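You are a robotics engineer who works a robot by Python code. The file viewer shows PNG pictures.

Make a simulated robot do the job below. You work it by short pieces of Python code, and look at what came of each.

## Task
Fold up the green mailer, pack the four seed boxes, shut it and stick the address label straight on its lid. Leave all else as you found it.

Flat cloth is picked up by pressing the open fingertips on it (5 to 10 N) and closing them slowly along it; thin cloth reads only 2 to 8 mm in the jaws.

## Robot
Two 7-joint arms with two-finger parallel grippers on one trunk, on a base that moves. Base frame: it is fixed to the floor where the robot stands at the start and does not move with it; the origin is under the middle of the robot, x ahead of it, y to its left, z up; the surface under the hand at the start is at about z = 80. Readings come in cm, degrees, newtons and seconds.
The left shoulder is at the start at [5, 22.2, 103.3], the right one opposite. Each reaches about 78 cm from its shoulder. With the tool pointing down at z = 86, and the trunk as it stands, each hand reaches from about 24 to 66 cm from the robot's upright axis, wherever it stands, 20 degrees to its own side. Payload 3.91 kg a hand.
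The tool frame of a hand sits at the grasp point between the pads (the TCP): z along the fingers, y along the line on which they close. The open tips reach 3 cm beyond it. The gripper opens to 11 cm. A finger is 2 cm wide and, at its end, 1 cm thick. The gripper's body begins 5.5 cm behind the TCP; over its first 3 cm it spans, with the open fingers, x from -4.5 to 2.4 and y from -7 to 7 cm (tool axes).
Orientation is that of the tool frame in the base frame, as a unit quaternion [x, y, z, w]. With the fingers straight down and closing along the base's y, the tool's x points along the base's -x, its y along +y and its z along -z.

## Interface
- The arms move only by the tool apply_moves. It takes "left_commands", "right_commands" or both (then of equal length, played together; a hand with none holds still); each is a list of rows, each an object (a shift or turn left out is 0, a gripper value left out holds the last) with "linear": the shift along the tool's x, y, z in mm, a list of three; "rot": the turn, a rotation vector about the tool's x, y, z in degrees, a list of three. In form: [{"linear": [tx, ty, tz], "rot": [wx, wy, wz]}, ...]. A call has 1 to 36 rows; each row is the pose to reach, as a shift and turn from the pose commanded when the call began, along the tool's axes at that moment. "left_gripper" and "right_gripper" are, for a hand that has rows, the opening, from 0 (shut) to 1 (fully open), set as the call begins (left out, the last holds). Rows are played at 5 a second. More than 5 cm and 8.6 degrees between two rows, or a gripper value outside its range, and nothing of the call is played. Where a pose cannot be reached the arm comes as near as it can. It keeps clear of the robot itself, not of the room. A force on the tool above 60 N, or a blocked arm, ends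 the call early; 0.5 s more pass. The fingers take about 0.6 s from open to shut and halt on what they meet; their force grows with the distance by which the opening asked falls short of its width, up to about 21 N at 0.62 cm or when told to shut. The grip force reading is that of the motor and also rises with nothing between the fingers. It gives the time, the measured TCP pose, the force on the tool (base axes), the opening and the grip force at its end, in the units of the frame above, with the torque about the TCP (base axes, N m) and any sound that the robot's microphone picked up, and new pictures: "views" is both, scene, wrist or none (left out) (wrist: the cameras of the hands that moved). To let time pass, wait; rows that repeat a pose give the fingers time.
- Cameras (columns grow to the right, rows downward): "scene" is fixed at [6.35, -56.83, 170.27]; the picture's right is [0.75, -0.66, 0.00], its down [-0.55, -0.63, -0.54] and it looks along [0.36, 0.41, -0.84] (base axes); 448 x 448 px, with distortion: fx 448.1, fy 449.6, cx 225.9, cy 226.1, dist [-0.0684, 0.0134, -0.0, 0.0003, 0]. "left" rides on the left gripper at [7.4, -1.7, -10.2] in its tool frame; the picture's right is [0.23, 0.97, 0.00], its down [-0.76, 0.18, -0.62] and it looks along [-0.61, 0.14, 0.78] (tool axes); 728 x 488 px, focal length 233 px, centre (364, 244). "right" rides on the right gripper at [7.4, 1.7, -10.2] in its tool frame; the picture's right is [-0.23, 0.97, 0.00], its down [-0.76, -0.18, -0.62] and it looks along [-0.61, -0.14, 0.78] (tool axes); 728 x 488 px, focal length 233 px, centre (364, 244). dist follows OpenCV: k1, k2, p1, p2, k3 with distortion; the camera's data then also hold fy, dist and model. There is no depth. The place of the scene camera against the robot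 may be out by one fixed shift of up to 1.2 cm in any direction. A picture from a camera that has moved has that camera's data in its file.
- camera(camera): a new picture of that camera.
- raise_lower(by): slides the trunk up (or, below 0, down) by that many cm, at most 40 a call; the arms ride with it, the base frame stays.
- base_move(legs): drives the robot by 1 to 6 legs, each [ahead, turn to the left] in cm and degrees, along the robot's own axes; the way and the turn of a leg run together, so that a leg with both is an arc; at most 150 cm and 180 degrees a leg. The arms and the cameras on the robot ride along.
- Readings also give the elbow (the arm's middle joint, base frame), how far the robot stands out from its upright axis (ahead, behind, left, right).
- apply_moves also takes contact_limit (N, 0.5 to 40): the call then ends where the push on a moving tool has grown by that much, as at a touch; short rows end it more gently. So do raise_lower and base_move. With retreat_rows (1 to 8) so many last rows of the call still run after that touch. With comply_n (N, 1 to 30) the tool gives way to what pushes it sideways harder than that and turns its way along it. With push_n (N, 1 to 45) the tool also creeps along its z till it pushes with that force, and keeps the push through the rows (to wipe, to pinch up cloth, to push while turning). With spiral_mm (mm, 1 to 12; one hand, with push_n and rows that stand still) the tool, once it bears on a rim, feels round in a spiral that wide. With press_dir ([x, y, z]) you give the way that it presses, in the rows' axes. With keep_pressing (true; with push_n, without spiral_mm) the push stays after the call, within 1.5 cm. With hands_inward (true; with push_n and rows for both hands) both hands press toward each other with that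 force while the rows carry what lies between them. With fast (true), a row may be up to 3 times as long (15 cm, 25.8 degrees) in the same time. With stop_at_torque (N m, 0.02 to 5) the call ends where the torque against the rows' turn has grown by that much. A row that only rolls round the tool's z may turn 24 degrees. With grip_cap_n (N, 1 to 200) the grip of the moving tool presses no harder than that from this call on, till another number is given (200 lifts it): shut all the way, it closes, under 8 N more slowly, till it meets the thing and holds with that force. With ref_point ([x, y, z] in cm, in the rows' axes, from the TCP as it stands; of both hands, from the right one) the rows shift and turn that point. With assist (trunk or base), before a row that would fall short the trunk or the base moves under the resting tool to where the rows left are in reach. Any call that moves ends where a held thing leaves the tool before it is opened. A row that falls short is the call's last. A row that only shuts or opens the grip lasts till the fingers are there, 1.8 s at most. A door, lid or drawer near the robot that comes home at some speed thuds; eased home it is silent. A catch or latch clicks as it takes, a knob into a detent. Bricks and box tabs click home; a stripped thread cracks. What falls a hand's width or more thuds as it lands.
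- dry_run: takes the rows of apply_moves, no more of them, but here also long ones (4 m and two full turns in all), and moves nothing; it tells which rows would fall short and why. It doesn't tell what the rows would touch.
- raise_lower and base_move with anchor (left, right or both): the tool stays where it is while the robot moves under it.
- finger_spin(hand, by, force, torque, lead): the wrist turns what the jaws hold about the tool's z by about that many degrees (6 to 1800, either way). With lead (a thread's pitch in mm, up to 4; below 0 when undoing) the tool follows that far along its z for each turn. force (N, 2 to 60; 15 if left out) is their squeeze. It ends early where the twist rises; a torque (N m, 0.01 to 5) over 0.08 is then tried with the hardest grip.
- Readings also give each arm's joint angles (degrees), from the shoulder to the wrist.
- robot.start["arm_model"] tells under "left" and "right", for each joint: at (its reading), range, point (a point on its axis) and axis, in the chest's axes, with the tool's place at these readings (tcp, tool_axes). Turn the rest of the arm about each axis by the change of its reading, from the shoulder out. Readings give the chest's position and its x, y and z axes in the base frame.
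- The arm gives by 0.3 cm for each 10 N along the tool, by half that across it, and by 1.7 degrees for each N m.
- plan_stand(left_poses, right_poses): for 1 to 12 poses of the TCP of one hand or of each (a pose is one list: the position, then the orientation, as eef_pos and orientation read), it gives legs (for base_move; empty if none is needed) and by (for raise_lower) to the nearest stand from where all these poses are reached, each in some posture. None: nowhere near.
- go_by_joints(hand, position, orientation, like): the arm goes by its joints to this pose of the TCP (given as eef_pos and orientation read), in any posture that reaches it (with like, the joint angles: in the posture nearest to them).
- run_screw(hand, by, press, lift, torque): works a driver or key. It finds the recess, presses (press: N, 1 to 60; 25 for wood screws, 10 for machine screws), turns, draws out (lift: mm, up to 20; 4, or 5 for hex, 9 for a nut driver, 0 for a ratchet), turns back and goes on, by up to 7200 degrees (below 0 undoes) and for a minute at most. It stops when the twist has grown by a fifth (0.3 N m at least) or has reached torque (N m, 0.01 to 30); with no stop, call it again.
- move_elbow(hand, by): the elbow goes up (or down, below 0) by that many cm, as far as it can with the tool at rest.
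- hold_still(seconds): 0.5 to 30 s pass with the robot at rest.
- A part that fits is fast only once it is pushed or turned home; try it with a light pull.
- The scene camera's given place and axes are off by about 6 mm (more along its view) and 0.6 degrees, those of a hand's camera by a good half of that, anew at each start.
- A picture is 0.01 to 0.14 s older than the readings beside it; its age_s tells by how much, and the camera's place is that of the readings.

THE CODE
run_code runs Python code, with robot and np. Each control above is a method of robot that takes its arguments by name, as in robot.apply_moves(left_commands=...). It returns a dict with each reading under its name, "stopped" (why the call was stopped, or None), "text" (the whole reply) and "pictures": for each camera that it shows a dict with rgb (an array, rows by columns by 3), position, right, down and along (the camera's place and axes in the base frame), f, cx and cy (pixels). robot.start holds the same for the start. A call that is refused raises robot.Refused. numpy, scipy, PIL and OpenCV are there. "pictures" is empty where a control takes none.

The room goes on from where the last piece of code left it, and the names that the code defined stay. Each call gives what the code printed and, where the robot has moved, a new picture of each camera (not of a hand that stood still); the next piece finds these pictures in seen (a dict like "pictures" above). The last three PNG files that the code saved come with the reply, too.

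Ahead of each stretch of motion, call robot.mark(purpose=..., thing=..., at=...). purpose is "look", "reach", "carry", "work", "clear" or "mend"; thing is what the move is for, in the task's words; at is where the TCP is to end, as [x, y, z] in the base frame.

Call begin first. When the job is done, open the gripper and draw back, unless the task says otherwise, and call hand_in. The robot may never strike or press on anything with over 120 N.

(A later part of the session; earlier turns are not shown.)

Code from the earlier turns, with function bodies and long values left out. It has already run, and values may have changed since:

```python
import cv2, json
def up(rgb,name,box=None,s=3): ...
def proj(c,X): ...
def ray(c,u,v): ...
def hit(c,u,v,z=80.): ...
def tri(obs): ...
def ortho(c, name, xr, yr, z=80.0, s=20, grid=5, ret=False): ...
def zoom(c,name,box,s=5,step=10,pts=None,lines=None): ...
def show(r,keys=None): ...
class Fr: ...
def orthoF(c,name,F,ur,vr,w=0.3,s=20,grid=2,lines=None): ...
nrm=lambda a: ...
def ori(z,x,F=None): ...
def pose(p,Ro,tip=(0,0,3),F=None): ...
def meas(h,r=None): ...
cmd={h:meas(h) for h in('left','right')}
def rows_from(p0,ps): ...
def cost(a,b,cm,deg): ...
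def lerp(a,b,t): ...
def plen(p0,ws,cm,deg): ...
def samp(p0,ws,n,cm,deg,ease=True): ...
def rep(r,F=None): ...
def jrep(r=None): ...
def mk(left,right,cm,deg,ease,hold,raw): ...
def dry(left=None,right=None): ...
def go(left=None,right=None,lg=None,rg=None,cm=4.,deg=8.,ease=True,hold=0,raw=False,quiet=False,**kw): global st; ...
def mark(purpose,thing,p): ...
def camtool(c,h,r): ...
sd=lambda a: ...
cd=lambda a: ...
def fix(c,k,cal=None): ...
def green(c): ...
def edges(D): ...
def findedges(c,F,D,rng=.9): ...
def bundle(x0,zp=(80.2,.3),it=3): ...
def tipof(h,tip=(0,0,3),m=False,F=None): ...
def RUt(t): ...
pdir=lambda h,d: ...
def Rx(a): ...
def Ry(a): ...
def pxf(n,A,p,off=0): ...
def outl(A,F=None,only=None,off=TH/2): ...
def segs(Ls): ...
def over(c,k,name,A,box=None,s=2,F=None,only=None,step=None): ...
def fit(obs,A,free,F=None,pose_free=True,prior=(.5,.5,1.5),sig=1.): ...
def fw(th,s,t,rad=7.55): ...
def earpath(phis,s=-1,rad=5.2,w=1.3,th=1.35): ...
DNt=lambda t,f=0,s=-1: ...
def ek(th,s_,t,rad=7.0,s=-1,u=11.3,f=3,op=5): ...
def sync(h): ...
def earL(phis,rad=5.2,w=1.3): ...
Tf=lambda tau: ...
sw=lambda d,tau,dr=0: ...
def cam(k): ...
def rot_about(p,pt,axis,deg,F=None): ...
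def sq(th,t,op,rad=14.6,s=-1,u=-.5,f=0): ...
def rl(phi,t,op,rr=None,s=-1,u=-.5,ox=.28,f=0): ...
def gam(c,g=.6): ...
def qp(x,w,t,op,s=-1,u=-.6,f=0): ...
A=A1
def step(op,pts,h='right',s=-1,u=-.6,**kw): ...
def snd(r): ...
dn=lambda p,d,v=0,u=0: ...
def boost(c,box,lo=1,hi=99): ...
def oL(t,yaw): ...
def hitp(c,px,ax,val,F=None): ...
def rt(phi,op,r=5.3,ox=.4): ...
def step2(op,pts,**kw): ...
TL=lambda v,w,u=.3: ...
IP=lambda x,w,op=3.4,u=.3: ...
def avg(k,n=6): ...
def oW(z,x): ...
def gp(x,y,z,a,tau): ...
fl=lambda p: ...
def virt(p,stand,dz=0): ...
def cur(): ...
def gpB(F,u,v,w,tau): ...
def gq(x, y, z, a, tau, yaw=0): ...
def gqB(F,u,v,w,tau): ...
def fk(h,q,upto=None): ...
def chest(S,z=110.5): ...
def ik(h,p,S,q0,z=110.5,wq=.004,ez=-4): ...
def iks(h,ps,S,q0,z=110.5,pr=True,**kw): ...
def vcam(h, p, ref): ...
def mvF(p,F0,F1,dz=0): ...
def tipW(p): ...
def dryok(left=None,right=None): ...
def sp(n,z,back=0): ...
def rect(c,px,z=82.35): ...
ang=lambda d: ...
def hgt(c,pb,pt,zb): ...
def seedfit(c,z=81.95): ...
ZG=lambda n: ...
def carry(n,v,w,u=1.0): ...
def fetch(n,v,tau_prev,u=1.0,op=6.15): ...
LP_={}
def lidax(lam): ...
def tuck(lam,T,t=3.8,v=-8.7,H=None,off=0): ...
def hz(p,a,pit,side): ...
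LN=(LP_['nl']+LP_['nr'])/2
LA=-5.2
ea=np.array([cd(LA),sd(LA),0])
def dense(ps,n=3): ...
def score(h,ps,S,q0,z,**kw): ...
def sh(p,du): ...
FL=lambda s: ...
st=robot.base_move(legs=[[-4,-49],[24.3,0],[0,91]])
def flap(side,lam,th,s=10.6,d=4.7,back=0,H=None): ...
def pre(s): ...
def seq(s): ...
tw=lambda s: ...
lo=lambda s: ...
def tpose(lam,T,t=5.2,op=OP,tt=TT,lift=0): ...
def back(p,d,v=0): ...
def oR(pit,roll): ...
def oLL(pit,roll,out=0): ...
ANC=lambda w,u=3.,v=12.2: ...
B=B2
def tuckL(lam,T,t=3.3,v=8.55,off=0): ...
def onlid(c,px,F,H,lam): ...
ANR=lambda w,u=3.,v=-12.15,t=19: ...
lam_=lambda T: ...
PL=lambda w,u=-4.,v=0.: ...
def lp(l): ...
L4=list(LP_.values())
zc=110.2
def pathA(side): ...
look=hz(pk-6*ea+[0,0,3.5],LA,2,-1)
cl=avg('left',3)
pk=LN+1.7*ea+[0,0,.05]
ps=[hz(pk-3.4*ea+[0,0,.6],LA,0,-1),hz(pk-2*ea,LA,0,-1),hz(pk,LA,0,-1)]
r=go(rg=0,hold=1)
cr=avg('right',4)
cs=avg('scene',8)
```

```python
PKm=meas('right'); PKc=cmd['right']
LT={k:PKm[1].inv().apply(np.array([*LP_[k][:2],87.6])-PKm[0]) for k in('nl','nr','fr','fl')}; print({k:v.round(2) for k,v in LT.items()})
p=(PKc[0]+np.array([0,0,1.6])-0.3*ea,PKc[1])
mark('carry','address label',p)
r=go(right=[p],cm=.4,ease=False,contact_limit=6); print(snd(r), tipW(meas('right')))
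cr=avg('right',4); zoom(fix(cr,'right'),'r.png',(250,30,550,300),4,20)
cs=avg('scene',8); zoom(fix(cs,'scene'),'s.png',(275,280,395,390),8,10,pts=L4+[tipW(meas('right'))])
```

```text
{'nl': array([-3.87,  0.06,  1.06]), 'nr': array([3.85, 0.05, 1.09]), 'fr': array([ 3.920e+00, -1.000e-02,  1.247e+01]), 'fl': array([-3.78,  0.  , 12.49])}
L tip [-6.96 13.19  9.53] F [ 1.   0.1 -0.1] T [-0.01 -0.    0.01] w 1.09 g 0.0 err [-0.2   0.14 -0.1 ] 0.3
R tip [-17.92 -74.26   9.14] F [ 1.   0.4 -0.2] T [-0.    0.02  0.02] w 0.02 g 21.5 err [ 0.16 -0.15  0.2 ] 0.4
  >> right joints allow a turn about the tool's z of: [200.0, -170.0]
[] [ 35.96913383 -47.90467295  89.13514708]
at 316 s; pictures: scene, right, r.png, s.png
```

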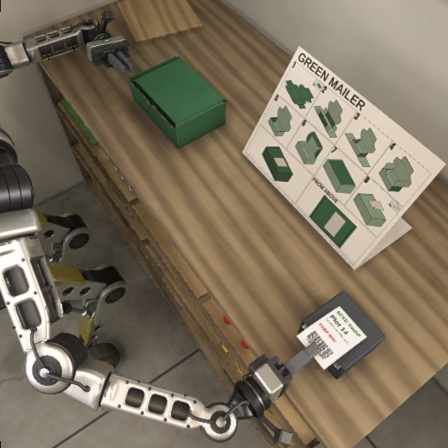

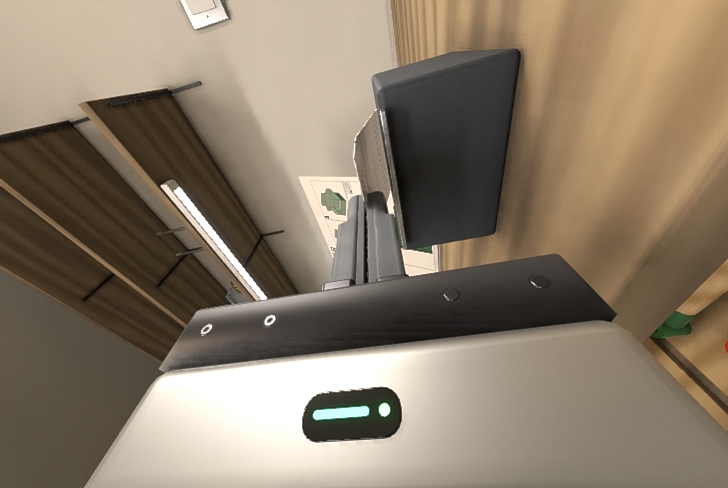

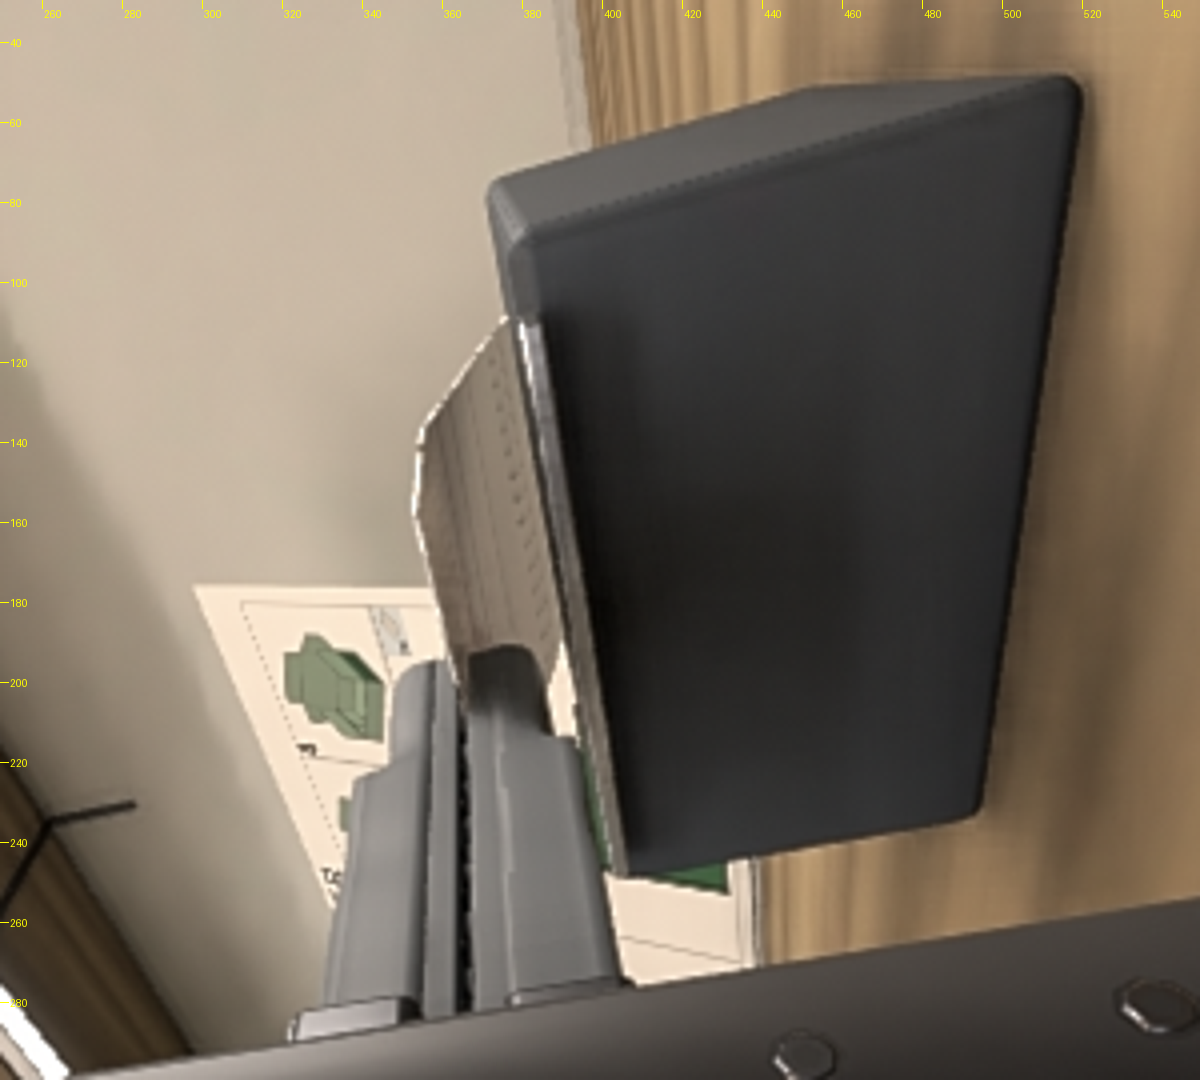

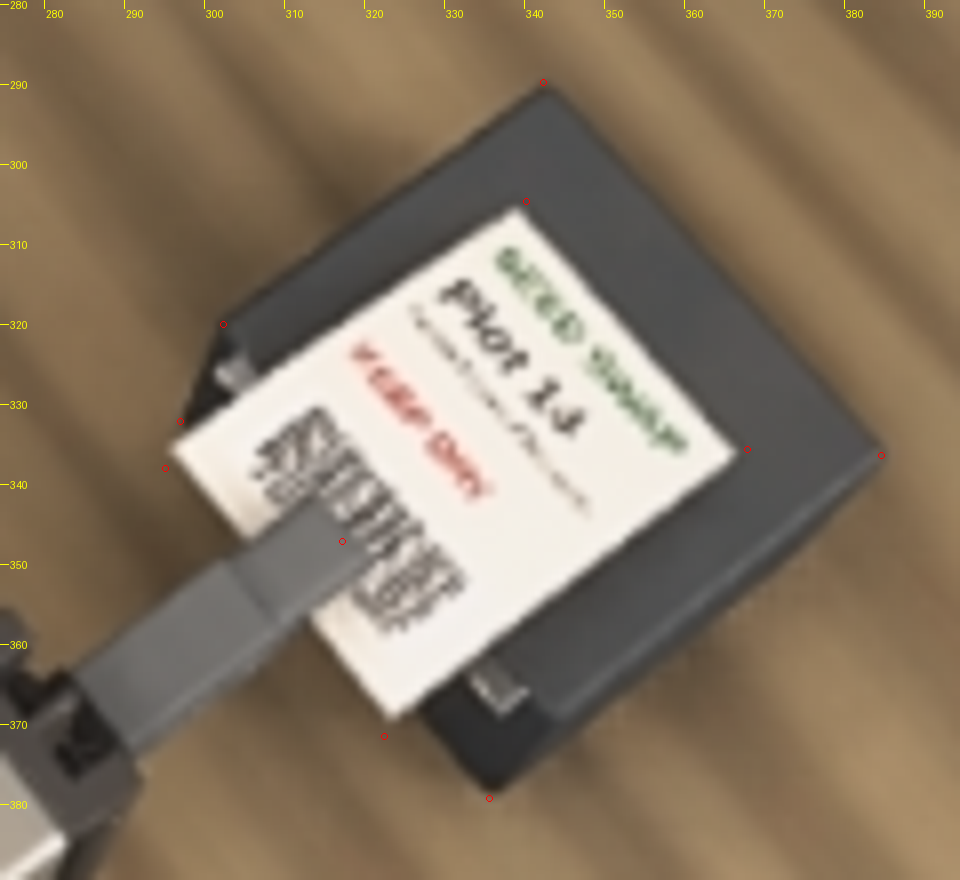

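```python
ps=[hz([35.8,-47.8,93],LA,0,-1),hz([37,-44,97.5],-4,0,-1),hz([39,-39,98.5],-3,0,-1)]
pb=[hz([44,-29,98.5],0,0,-1),hz([51,-13,98.5],0,0,-1),hz([54,5,98],0,0,-1),hz(B.w([-3.0,-2,17]),B.a,0,-1),hz(B.w([-3.0,-2,9.3]),B.a,5,-1)]
q=iks('right',dense([cmd['right']]+ps+pb,2),cur(),st['right_joint angles'],zc)
if dryok(right=dense([cmd['right']]+ps+pb,3)[1:]):
    mark('carry','address label',pb[-1])
    r=go(right=ps,cm=2.5); print(snd(r), tipW(meas('right')), st['right_joint angles'])
cr=avg('right',4); zoom(fix(cr,'right'),'r.png',(250,30,550,300),4,20)
cs=avg('scene',8); zoom(fix(cs,'scene'),'s.png',(255,230,395,390),6,10,pts=[tipW(meas('right'))])
```

```text
q [ 149  126 -138   60  -19   48  -14] err 0.0 0.0 elbow [ -2. -22.  95.] wrist [ 14. -46.  89.] d 52.8
  q [ 142  124 -136   63  -14   46  -15] err 0.0 0.0 elbow [ -3. -23.  97.] wrist [ 14. -46.  91.] d 52.0
  q [ 136  122 -133   66  -10   44  -15] err 0.0 0.0 elbow [ -3. -23.  99.] wrist [ 14. -46.  93.] d 51.3
  q [ 129  122 -128   74   -7   39  -14] err 0.0 0.0 elbow [ -5. -23. 100.] wrist [ 14. -44.  95.] d 49.1
  q [ 122  122 -123   82   -5   35  -12] err 0.0 0.0 elbow [ -6. -23. 102.] wrist [ 15. -42.  97.] d 47.0
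  q [ 119  123 -122   88   -4   30  -14] err 0.0 0.0 elbow [ -7. -23. 102.] wrist [ 16. -40.  98.] d 44.8
  q [ 118  124 -121   94   -2   25  -15] err 0.0 0.0 elbow [ -7. -23. 102.] wrist [ 17. -38.  99.] d 42.7
  q [ 119  124 -125  104    0   17  -18] err 0.0 0.0 elbow [ -7. -23. 102.] wrist [ 20. -33.  99.] d 39.4
  q [ 124  123 -130  111    0    9  -21] err 0.0 0.0 elbow [ -6. -23. 101.] wrist [ 22. -29.  99.] d 36.4
  q [ 138  122 -145  122   -7   -8  -19] err 0.0 0.0 elbow [ -3. -23.  98.] wrist [ 25. -21.  99.] d 31.8
  q [ 119   91 -145  128  -42  -42   31] err 0.0 0.0 elbow [  6. -28. 109.] wrist [ 29. -13.  99.] d 29.1
  q [ 105   69 -137  133  -32  -67   30] err 0.0 0.0 elbow [ 17. -26. 112.] wrist [30. -4. 98.] d 27.1
  q [  95   49 -125  131  -22  -83   25] err 0.0 0.0 elbow [ 27. -20. 111.] wrist [32.  5. 98.] d 28.0
  q [  88   28 -115  123  -15  -97   21] err 0.0 0.0 elbow [ 33. -12. 108.] wrist [33. 15. 98.] d 31.4
  q [  83    9 -110  109  -10 -103   18] err 0.0 0.0 elbow [ 36.  -3. 106.] wrist [33. 25. 97.] d 37.1
  q [  81    8 -113  106  -10 -102   21] err 0.0 0.0 elbow [ 36.  -2. 105.] wrist [33. 25. 94.] d 38.3
  q [  79    7 -117  103   -9 -100   25] err 0.0 0.0 elbow [ 36.  -1. 104.] wrist [33. 25. 91.] d 39.6
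L tip [-6.96 13.18  9.53] F [ 0.9 -0.  -0.1] T [ 0.02  0.   -0.02] w 1.09 g 0.0 err [-0.2   0.13 -0.1 ] 0.3
R tip [-15.45 -65.19  18.62] F [-0.9 -0.1  1.2] T [-0.01 -0.    0.02] w 0.02 g 21.2 err [-0.01 -0.01  0.13] 0.3
  >> right joints allow a turn about the tool's z of: [230.0, -200.0]
[] [ 38.98593264 -39.00603766  98.62368568] [131.0, 128.4, -123.2, 94.0, -28.8, 28.0, 5.7]
at 318 s; pictures: scene, right, r.png, s.png
```

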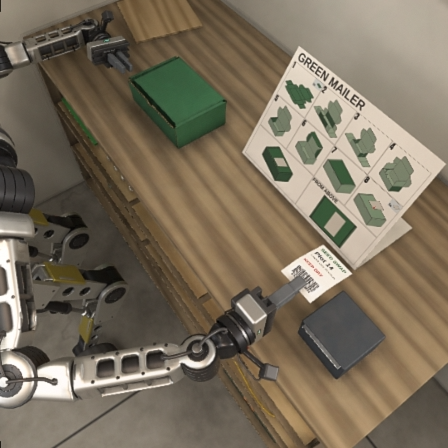

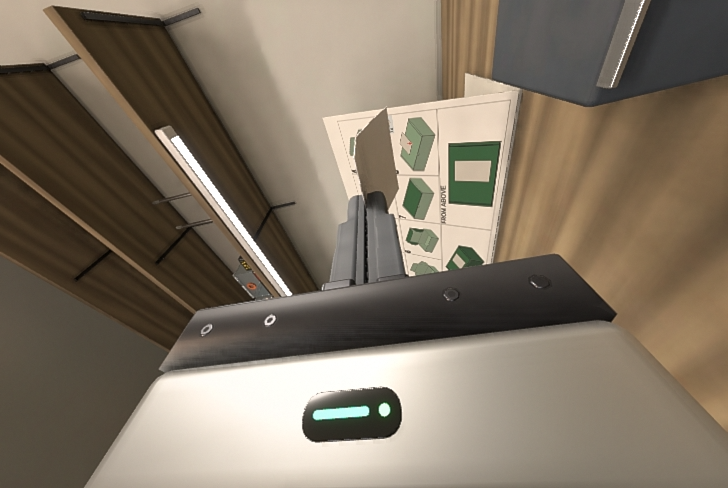

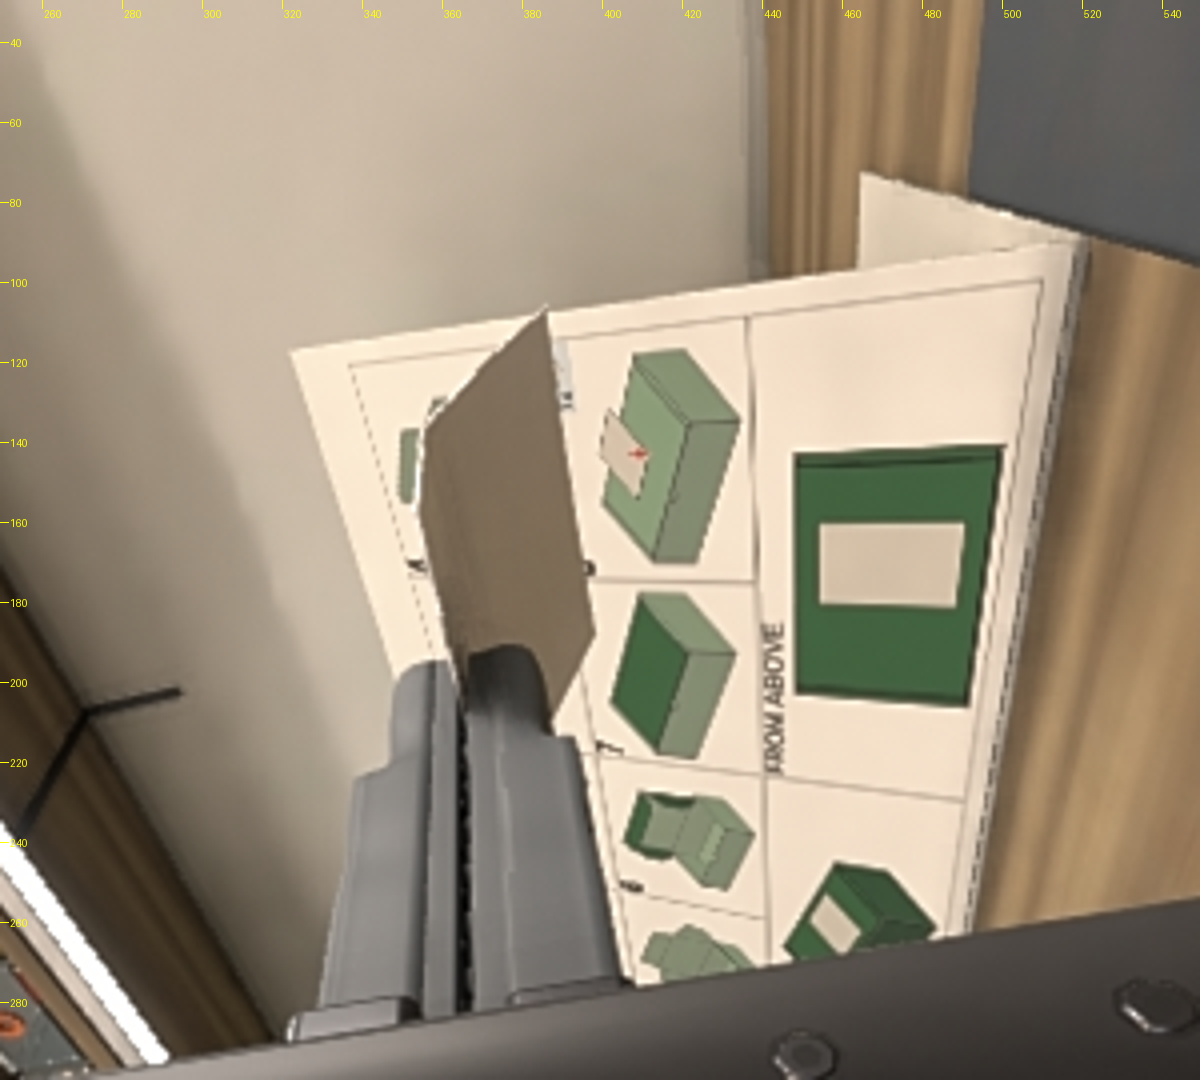

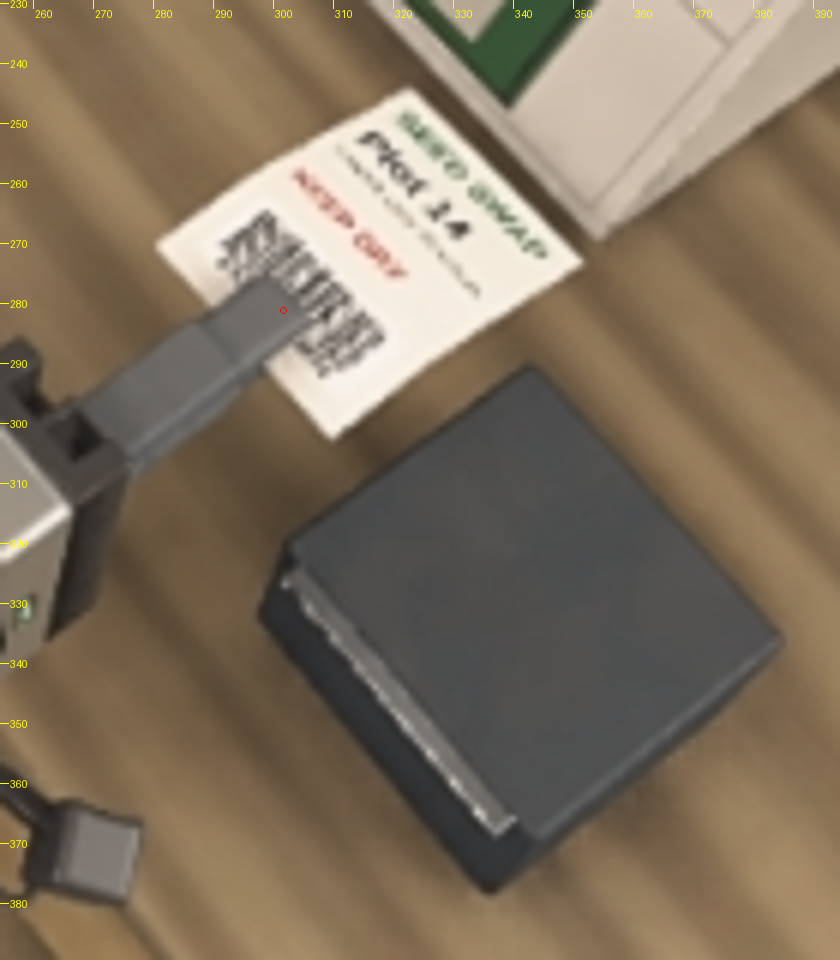

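```python
CRf=fix(cr,'right'); CSf=fix(cs,'scene'); Pm=meas('right')
LTd={}
for k,a,b in(('fr',(386,106.5),(351.7,273)),('fl',(398,188),(322.5,244)),('nr',(353.5,157),(309.5,302.7))):
    X,e=tri([(CRf,*a),(CSf,*b)]); LTd[k]=Pm[1].inv().apply(X-Pm[0]); print(k,LTd[k].round(2),e)
zoom(cr,'r.png',(435,130,515,215),12,10)
```

```text
fr [ 3.73  2.45 12.44] [array([-0., -0.]), array([-0., -0.])]
fl [-3.9  2.4 12.4] [array([0. , 0.3]), array([0.1, 0.1])]
nr [3.78 0.05 1.37] [array([0.1, 0.8]), array([0.2, 0.1])]
at 318 s; pictures: r.png
```

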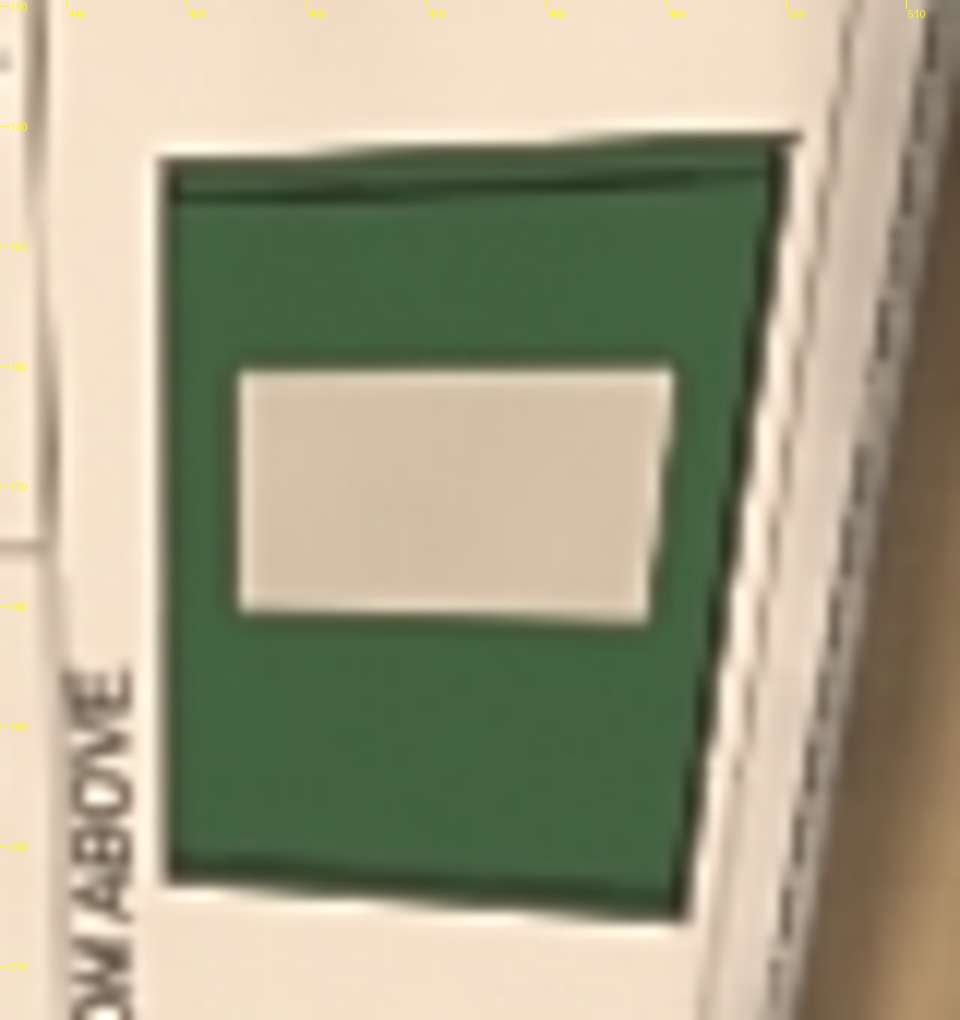

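```python
Hh=cv2.getPerspectiveTransform(np.float32([[447.8,142.4],[500.8,140.3],[491.5,206.2],[448.3,203.2]]),np.float32([[7.85,-11.95],[-7.85,-11.95],[-7.85,11.95],[7.85,11.95]]))
print(cv2.perspectiveTransform(np.float32([[[454.3,160.2],[490.6,160],[488.5,181.4],[454.5,180.4]]]),Hh).round(2))
def PLf(p,pit=60): return pose(p,ori([0,-cd(pit),-sd(pit)],[0,-sd(pit),cd(pit)]),tip=(-.9,0,3))
pl=[PLf([-4.5,14.5,13],10),PLf([0,12,15],35),PLf([3.5,7,14],60)]
q=iks('left',dense([cmd['left']]+pl+[PLf([5.2,-2,8]),PLf([5.2,-5,8]),PLf([-4.2,-5,7.6]),PLf([-4.2,1,7.6])],1),cur(),st['left_joint angles'],zc)
print(dryok(left=pl+[PLf([5.2,-2,8]),PLf([5.2,-5,7.7]),PLf([-4.2,-5,7.6]),PLf([-4.2,1,7.6])]))
pb=[hz([44,-29,98.5],0,0,-1),hz([51,-13,98.5],0,0,-1),hz([54,5,98],0,0,-1),hz(B.w([-3.6,-6,15.5]),B.a,2,-1),hz(B.w([-3.4,-2,12.8]),B.a,4,-1)]
print(dryok(right=dense([cmd['right']]+pb+[hz(B.w([-3.4,-2,9.]),B.a,7,-1),hz(B.w([-9,-2,9.8]),B.a,7,-1)],3)[1:]))
```

```text
[[[ 5.7  -5.83]
  [-5.69 -5.81]
  [-5.83  1.85]
  [ 5.56  1.83]]]
  q [ 37  42 -36  67 -37  82 -83] err 0.0 0.0 elbow [25. 65. 93.] wrist [54. 61. 90.] d 50.9
  q [ 49  46 -42  69 -41  81 -85] err 0.0 0.0 elbow [28. 66. 97.] wrist [56. 61. 98.] d 50.6
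  q [ 70  40 -55  65 -61  83 -70] err 0.0 0.0 elbow [ 33.  63. 103.] wrist [ 60.  55. 108.] d 51.5
  q [ 84  24 -68  55 -80  88 -60] err 0.0 0.0 elbow [ 38.  55. 108.] wrist [ 63.  42. 114.] d 53.8
  q [ 81   8 -71  40 -83  79 -62] err 0.0 0.0 elbow [ 39.  47. 106.] wrist [ 64.  33. 108.] d 56.4
  q [ 82   3 -71  36 -84  79 -62] err 0.0 0.0 elbow [ 39.  44. 106.] wrist [ 64.  30. 108.] d 57.0
  q [ 76  21 -75  78 -87  73 -37] err 0.0 0.0 elbow [ 38.  54. 104.] wrist [ 55.  31. 107.] d 47.9
  q [ 76  30 -75  83 -83  74 -42] err 0.0 0.0 elbow [ 36.  58. 104.] wrist [ 55.  37. 107.] d 46.6
True
True
at 318 s; pictures: scene
```

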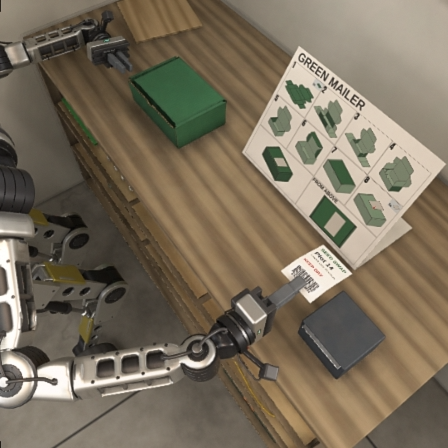

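```python
pb=[hz([44,-29,98.5],0,0,-1),hz([51,-13,98.5],0,0,-1),hz([54,5,98],0,0,-1),hz(B.w([-3.8,-6,15.5]),B.a,2,-1),hz(B.w([-3.5,-2,12.6]),B.a,4,-1)]
W=mk(pl,pb,3.5,7,True,0,False); print(len(W['left']))
if dryok(left=W['left'],right=W['right']):
    mark('carry','address label',pb[-1])
    r=go(left=W['left'],right=W['right'],raw=True,lg=0); print(snd(r),st['right_joint angles'],st['left_joint angles'])
cl=avg('left',4); cr=avg('right',4); cs=avg('scene',6)
A.update(lid=180-A['K']+2,T=88)
over(cl,'left','l.png',A,box=(150,0,600,300),s=2.6,only=['lid','rR','rL','F'])
zoom(fix(cr,'right'),'r.png',(250,30,550,300),4,20)
zoom(cs,'s.png',(100,30,250,160),6,10)
```

```text
21
L tip [ 3.33  6.26 14.43] F [-0.4 -0.  -0.4] T [ 0.   -0.02  0.01] w 0.0 g 16.4 err [-0.18  0.05 -0.03] 0.3
R tip [-3.4  -1.81 12.54] F [ 0.8 -0.3  0.4] T [0.04 0.02 0.02] w 0.02 g 21.6 err [ 0.09  0.17 -0.07] 0.4
  >> left joints allow a turn about the tool's z of: [110.0, -230.0] | right joints allow a turn about the tool's z of: [200.0, -240.0]
[] [76.4, 10.1, -108.9, 107.3, -12.6, -100.7, 16.7] [79.5, 22.9, -58.8, 56.7, -87.4, 91.0, -58.3]
at 323 s; pictures: scene, right, left, l.png, r.png, s.png
```

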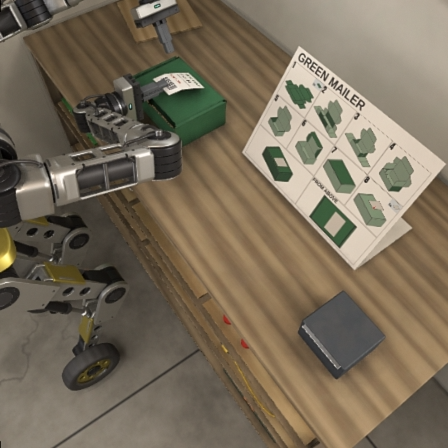

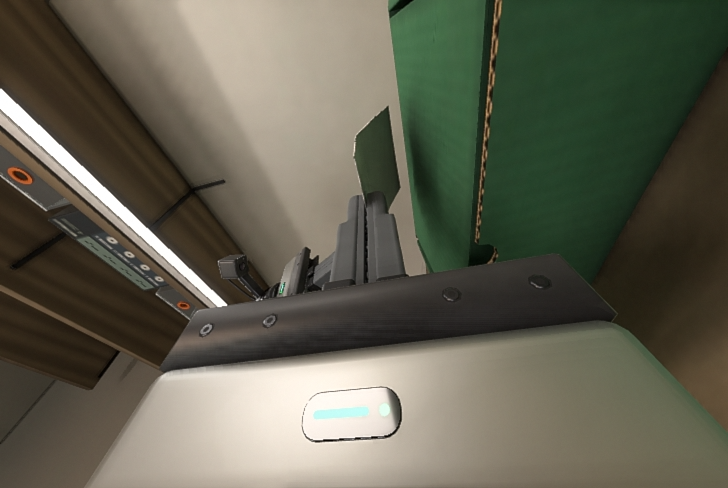

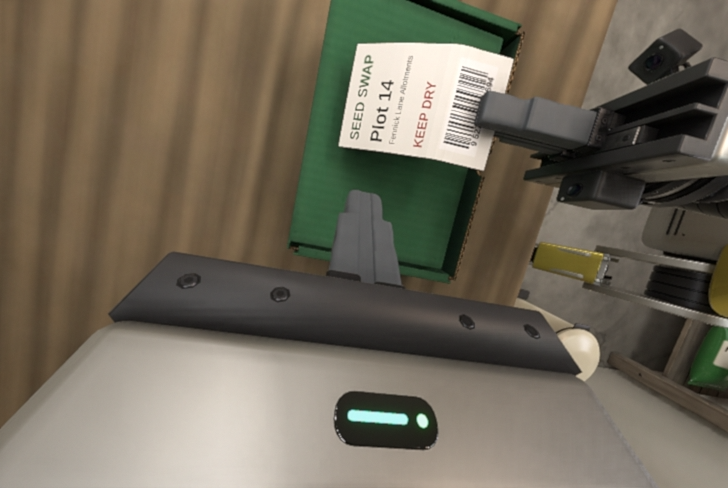

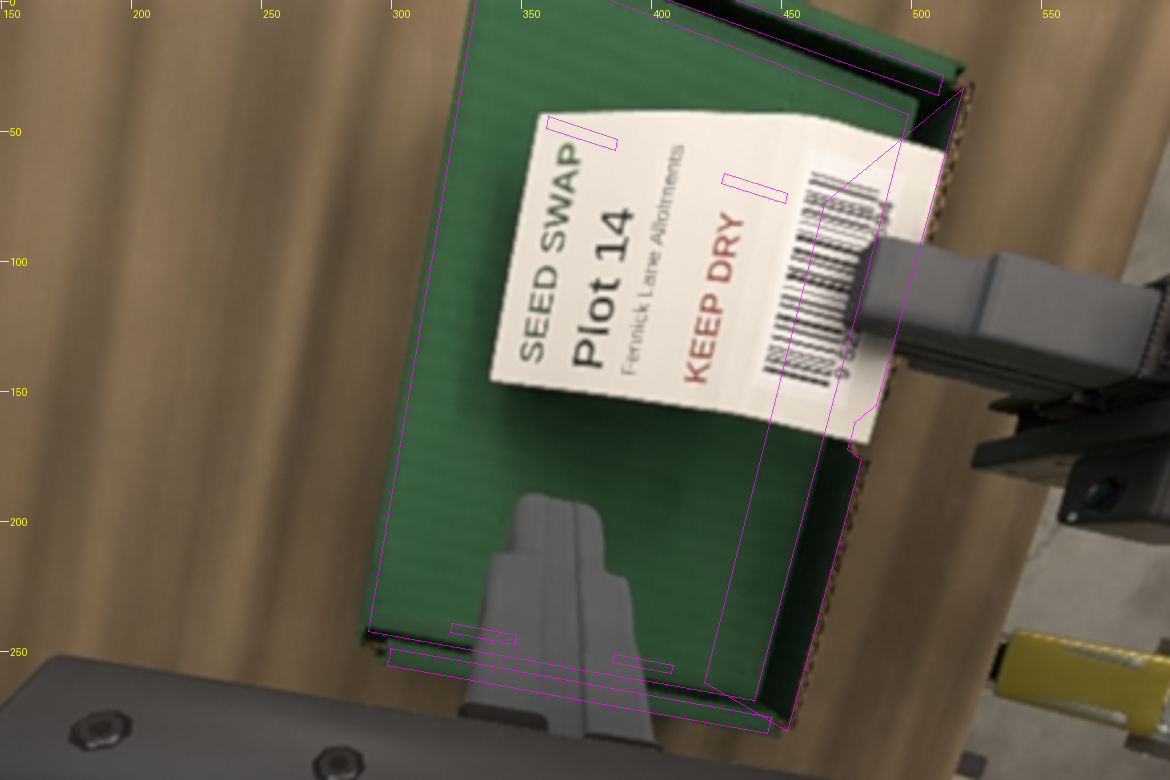

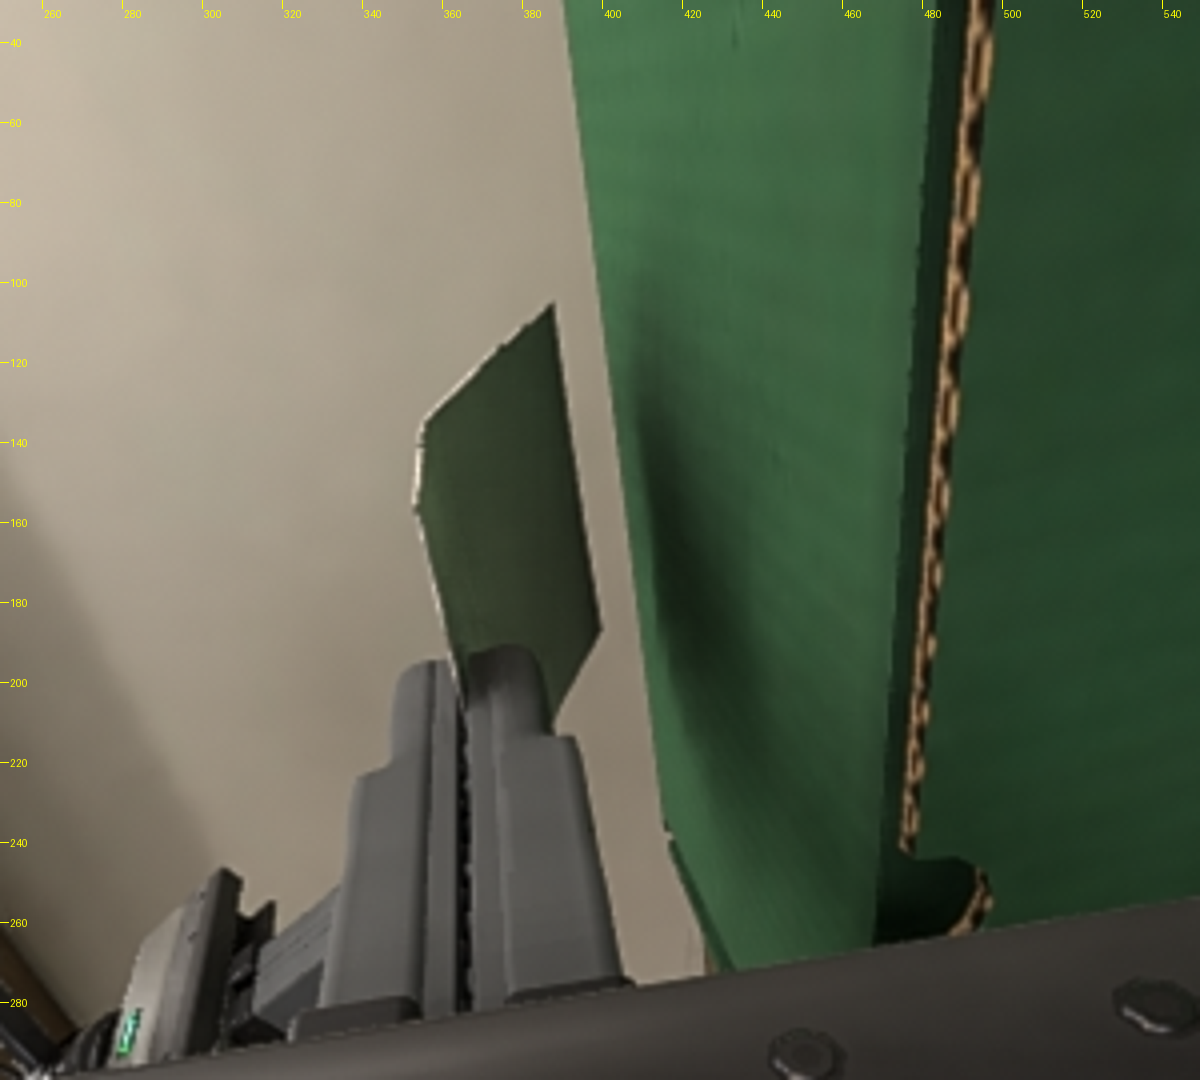

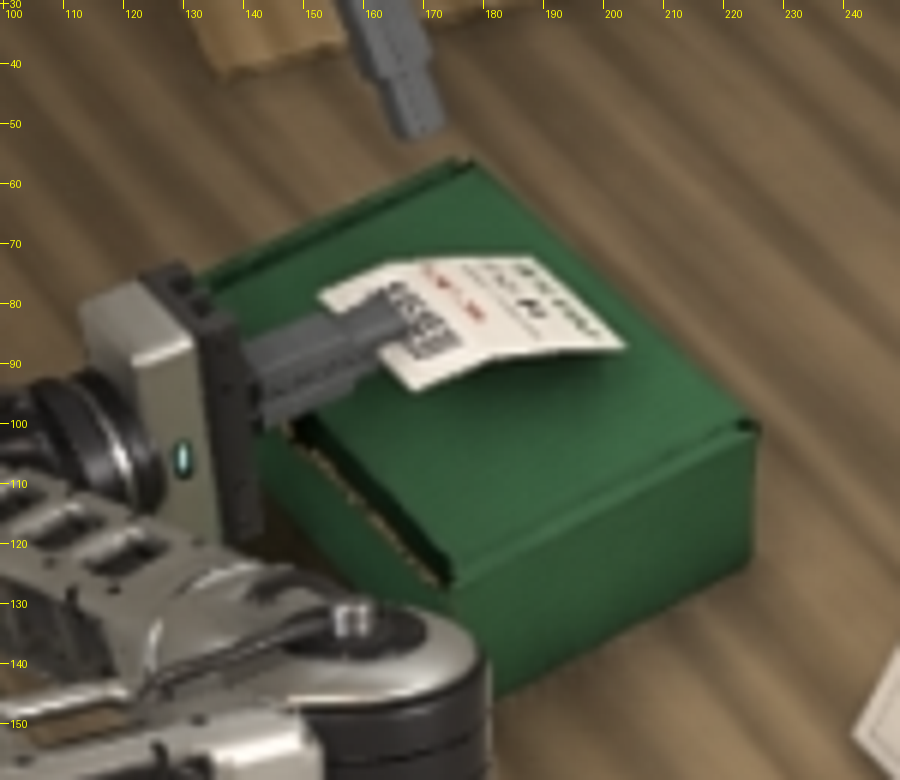

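```python
CL=fix(cl,'left'); CRf=fix(cr,'right')
from scipy.ndimage import map_coordinates
def edge(c,a,b,n=25,hw=4,ch=None,sgn=0):
    im=np.asarray(c['rgb']).astype(float); g=im.mean(2) if ch is None else im@np.array(ch,float)
    a=np.array(a,float);b=np.array(b,float);t=nrm(b-a);nn=np.array([-t[1],t[0]]);P=[]
    for s in np.linspace(.06,.94,n):
        d=np.arange(-hw,hw+.01,.25); q=a+(b-a)*s+d[:,None]*nn; v=map_coordinates(g,[q[:,1],q[:,0]],order=3); gr=np.gradient(v)
        gr=np.abs(gr) if sgn==0 else gr*sgn; i=gr.argmax(); w=np.clip(gr-gr[i]*.5,0,None)*(abs(d-d[i])<1.6); P.append(a+(b-a)*s+nn*(d*w).sum()/w.sum())
    return np.array(P)
def line(c,P,w,name):
    Q=np.array([B.l(hit(c,u,v,80+(w if np.isscalar(w) else np.interp(i,[0,len(P)-1],w)))) for i,(u,v) in enumerate(P)])[:,:2]
    m=Q.mean(0); d=np.linalg.svd(Q-m)[2][0]; a=(np.degrees(np.arctan2(d[1],d[0]))+45)%90-45
    print(name,'mid',m.round(2),'angle',round(a,2),'rms',((Q-m)@[-d[1],d[0]]).std().round(3)); return m,a
for k,a,b in(('fr',(357,43),(387.5,105)),('fl',(338,145.5),(399.5,187)),('nr',(513,58),(353,157))):
    X,e=tri([(CL,*a),(CRf,*b)]); print(k,B.l(X).round(2),e)
line(CL,edge(CL,(357,43),(338,145.5)),9.4,'label far')
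line(CL,edge(CL,(513,58),(504,90)),12.65,'label near R')
line(CL,np.r_[edge(CL,(513,58),(504,90),10),edge(CL,(492,138),(483,170),10)],12.65,'label near')
line(CL,edge(CL,(330.5,1),(289.5,240),ch=[1,-1,0]),8.0,'hinge')
line(CL,np.r_[edge(CL,(502.5,38),(499.5,48),4,hw=3),edge(CL,(466,170),(440,265),hw=3)],7.5,'lid front')
line(CL,edge(CL,(408,1),(502.5,37.5),hw=3),[7.85,7.5],'lid right')
line(CL,edge(CL,(292,241),(330,247.5),hw=2.5),[8,7.85],'lid left a')
for k,uv,w in(('fr',(357,43),9.4),('fl',(338,145.5),9.4),('nr',(513,58),12.65),('nl',(483,170),12.65)): print(k,B.l(hit(CL,*uv,80+w)).round(2))
```

```text
fr [ 5.59 -5.7   9.38] [array([-0. ,  2.2]), array([-1. , -1.3])]
fl [5.56 1.89 9.36] [array([0.3, 1. ]), array([-0.3, -0.7])]
nr [-5.18 -5.75 12.7 ] [array([-0.6,  2.1]), array([-1.7, -1.9])]
label far mid [ 5.63 -2.08] angle -0.02 rms 0.011
label near R mid [-5.27 -4.88] angle 0.99 rms 0.009
label near mid [-5.28 -2.13] angle 0.34 rms 0.011
hinge mid [8.41 0.27] angle -0.58 rms 0.004
lid front mid [-6.73  3.18] angle -0.45 rms 0.018
lid right mid [ -2.14 -11.02] angle 0.35 rms 0.007
lid left a mid [ 6.41 10.5 ] angle -0.33 rms 0.012
fr [ 5.61 -5.83  9.4 ]
fl [5.6  1.83 9.4 ]
nr [-5.22 -5.93 12.65]
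nl [-5.25  1.77 12.65]
at 323 s; pictures: none, as the robot has not moved
```

```python
ya=B.a-.5
ps=[hz(B.w([-2.95,-2.15,11.6]),ya,4,-1),hz(B.w([-2.95,-2.15,11.0]),ya,4,-1),hz(B.w([-3.15,-2.15,10.2]),ya,4.5,-1),hz(B.w([-3.35,-2.15,9.55]),ya,5,-1)]
pl=[PLf([4.6,1.5,12.3]),PLf([5.0,-1.6,10.2])]
if dryok(right=ps) and dryok(left=pl):
    mark('carry','address label',ps[-1])
    r=go(left=pl,right=ps,cm=1.1,contact_limit=5); print(snd(r))
cl=avg('left',4); cr=avg('right',4); cs=avg('scene',6)
zoom(cl,'l.png',(200,0,650,300),2.6,20)
zoom(cr,'r.png',(250,30,550,300),4,20)
zoom(cs,'s.png',(100,30,250,160),6,10)
```

```text
L tip [ 4.69 -2.39 10.56] F [ 0.4 -0.2  0.4] T [-0.01  0.02  0.01] w 0.0 g 15.9 err [-0.33  0.   -0.1 ] 0.3
R tip [-3.37 -2.01  9.7 ] F [-0.6 -0.3  0.9] T [ 0.   -0.02  0.  ] w 0.02 g 21.2 err [-0.02  0.15  0.13] 0.4
  >> left joints allow a turn about the tool's z of: [110.0, -230.0] | right joints allow a turn about the tool's z of: [200.0, -230.0]
[]
at 327 s; pictures: scene, right, left, l.png, r.png, s.png
```

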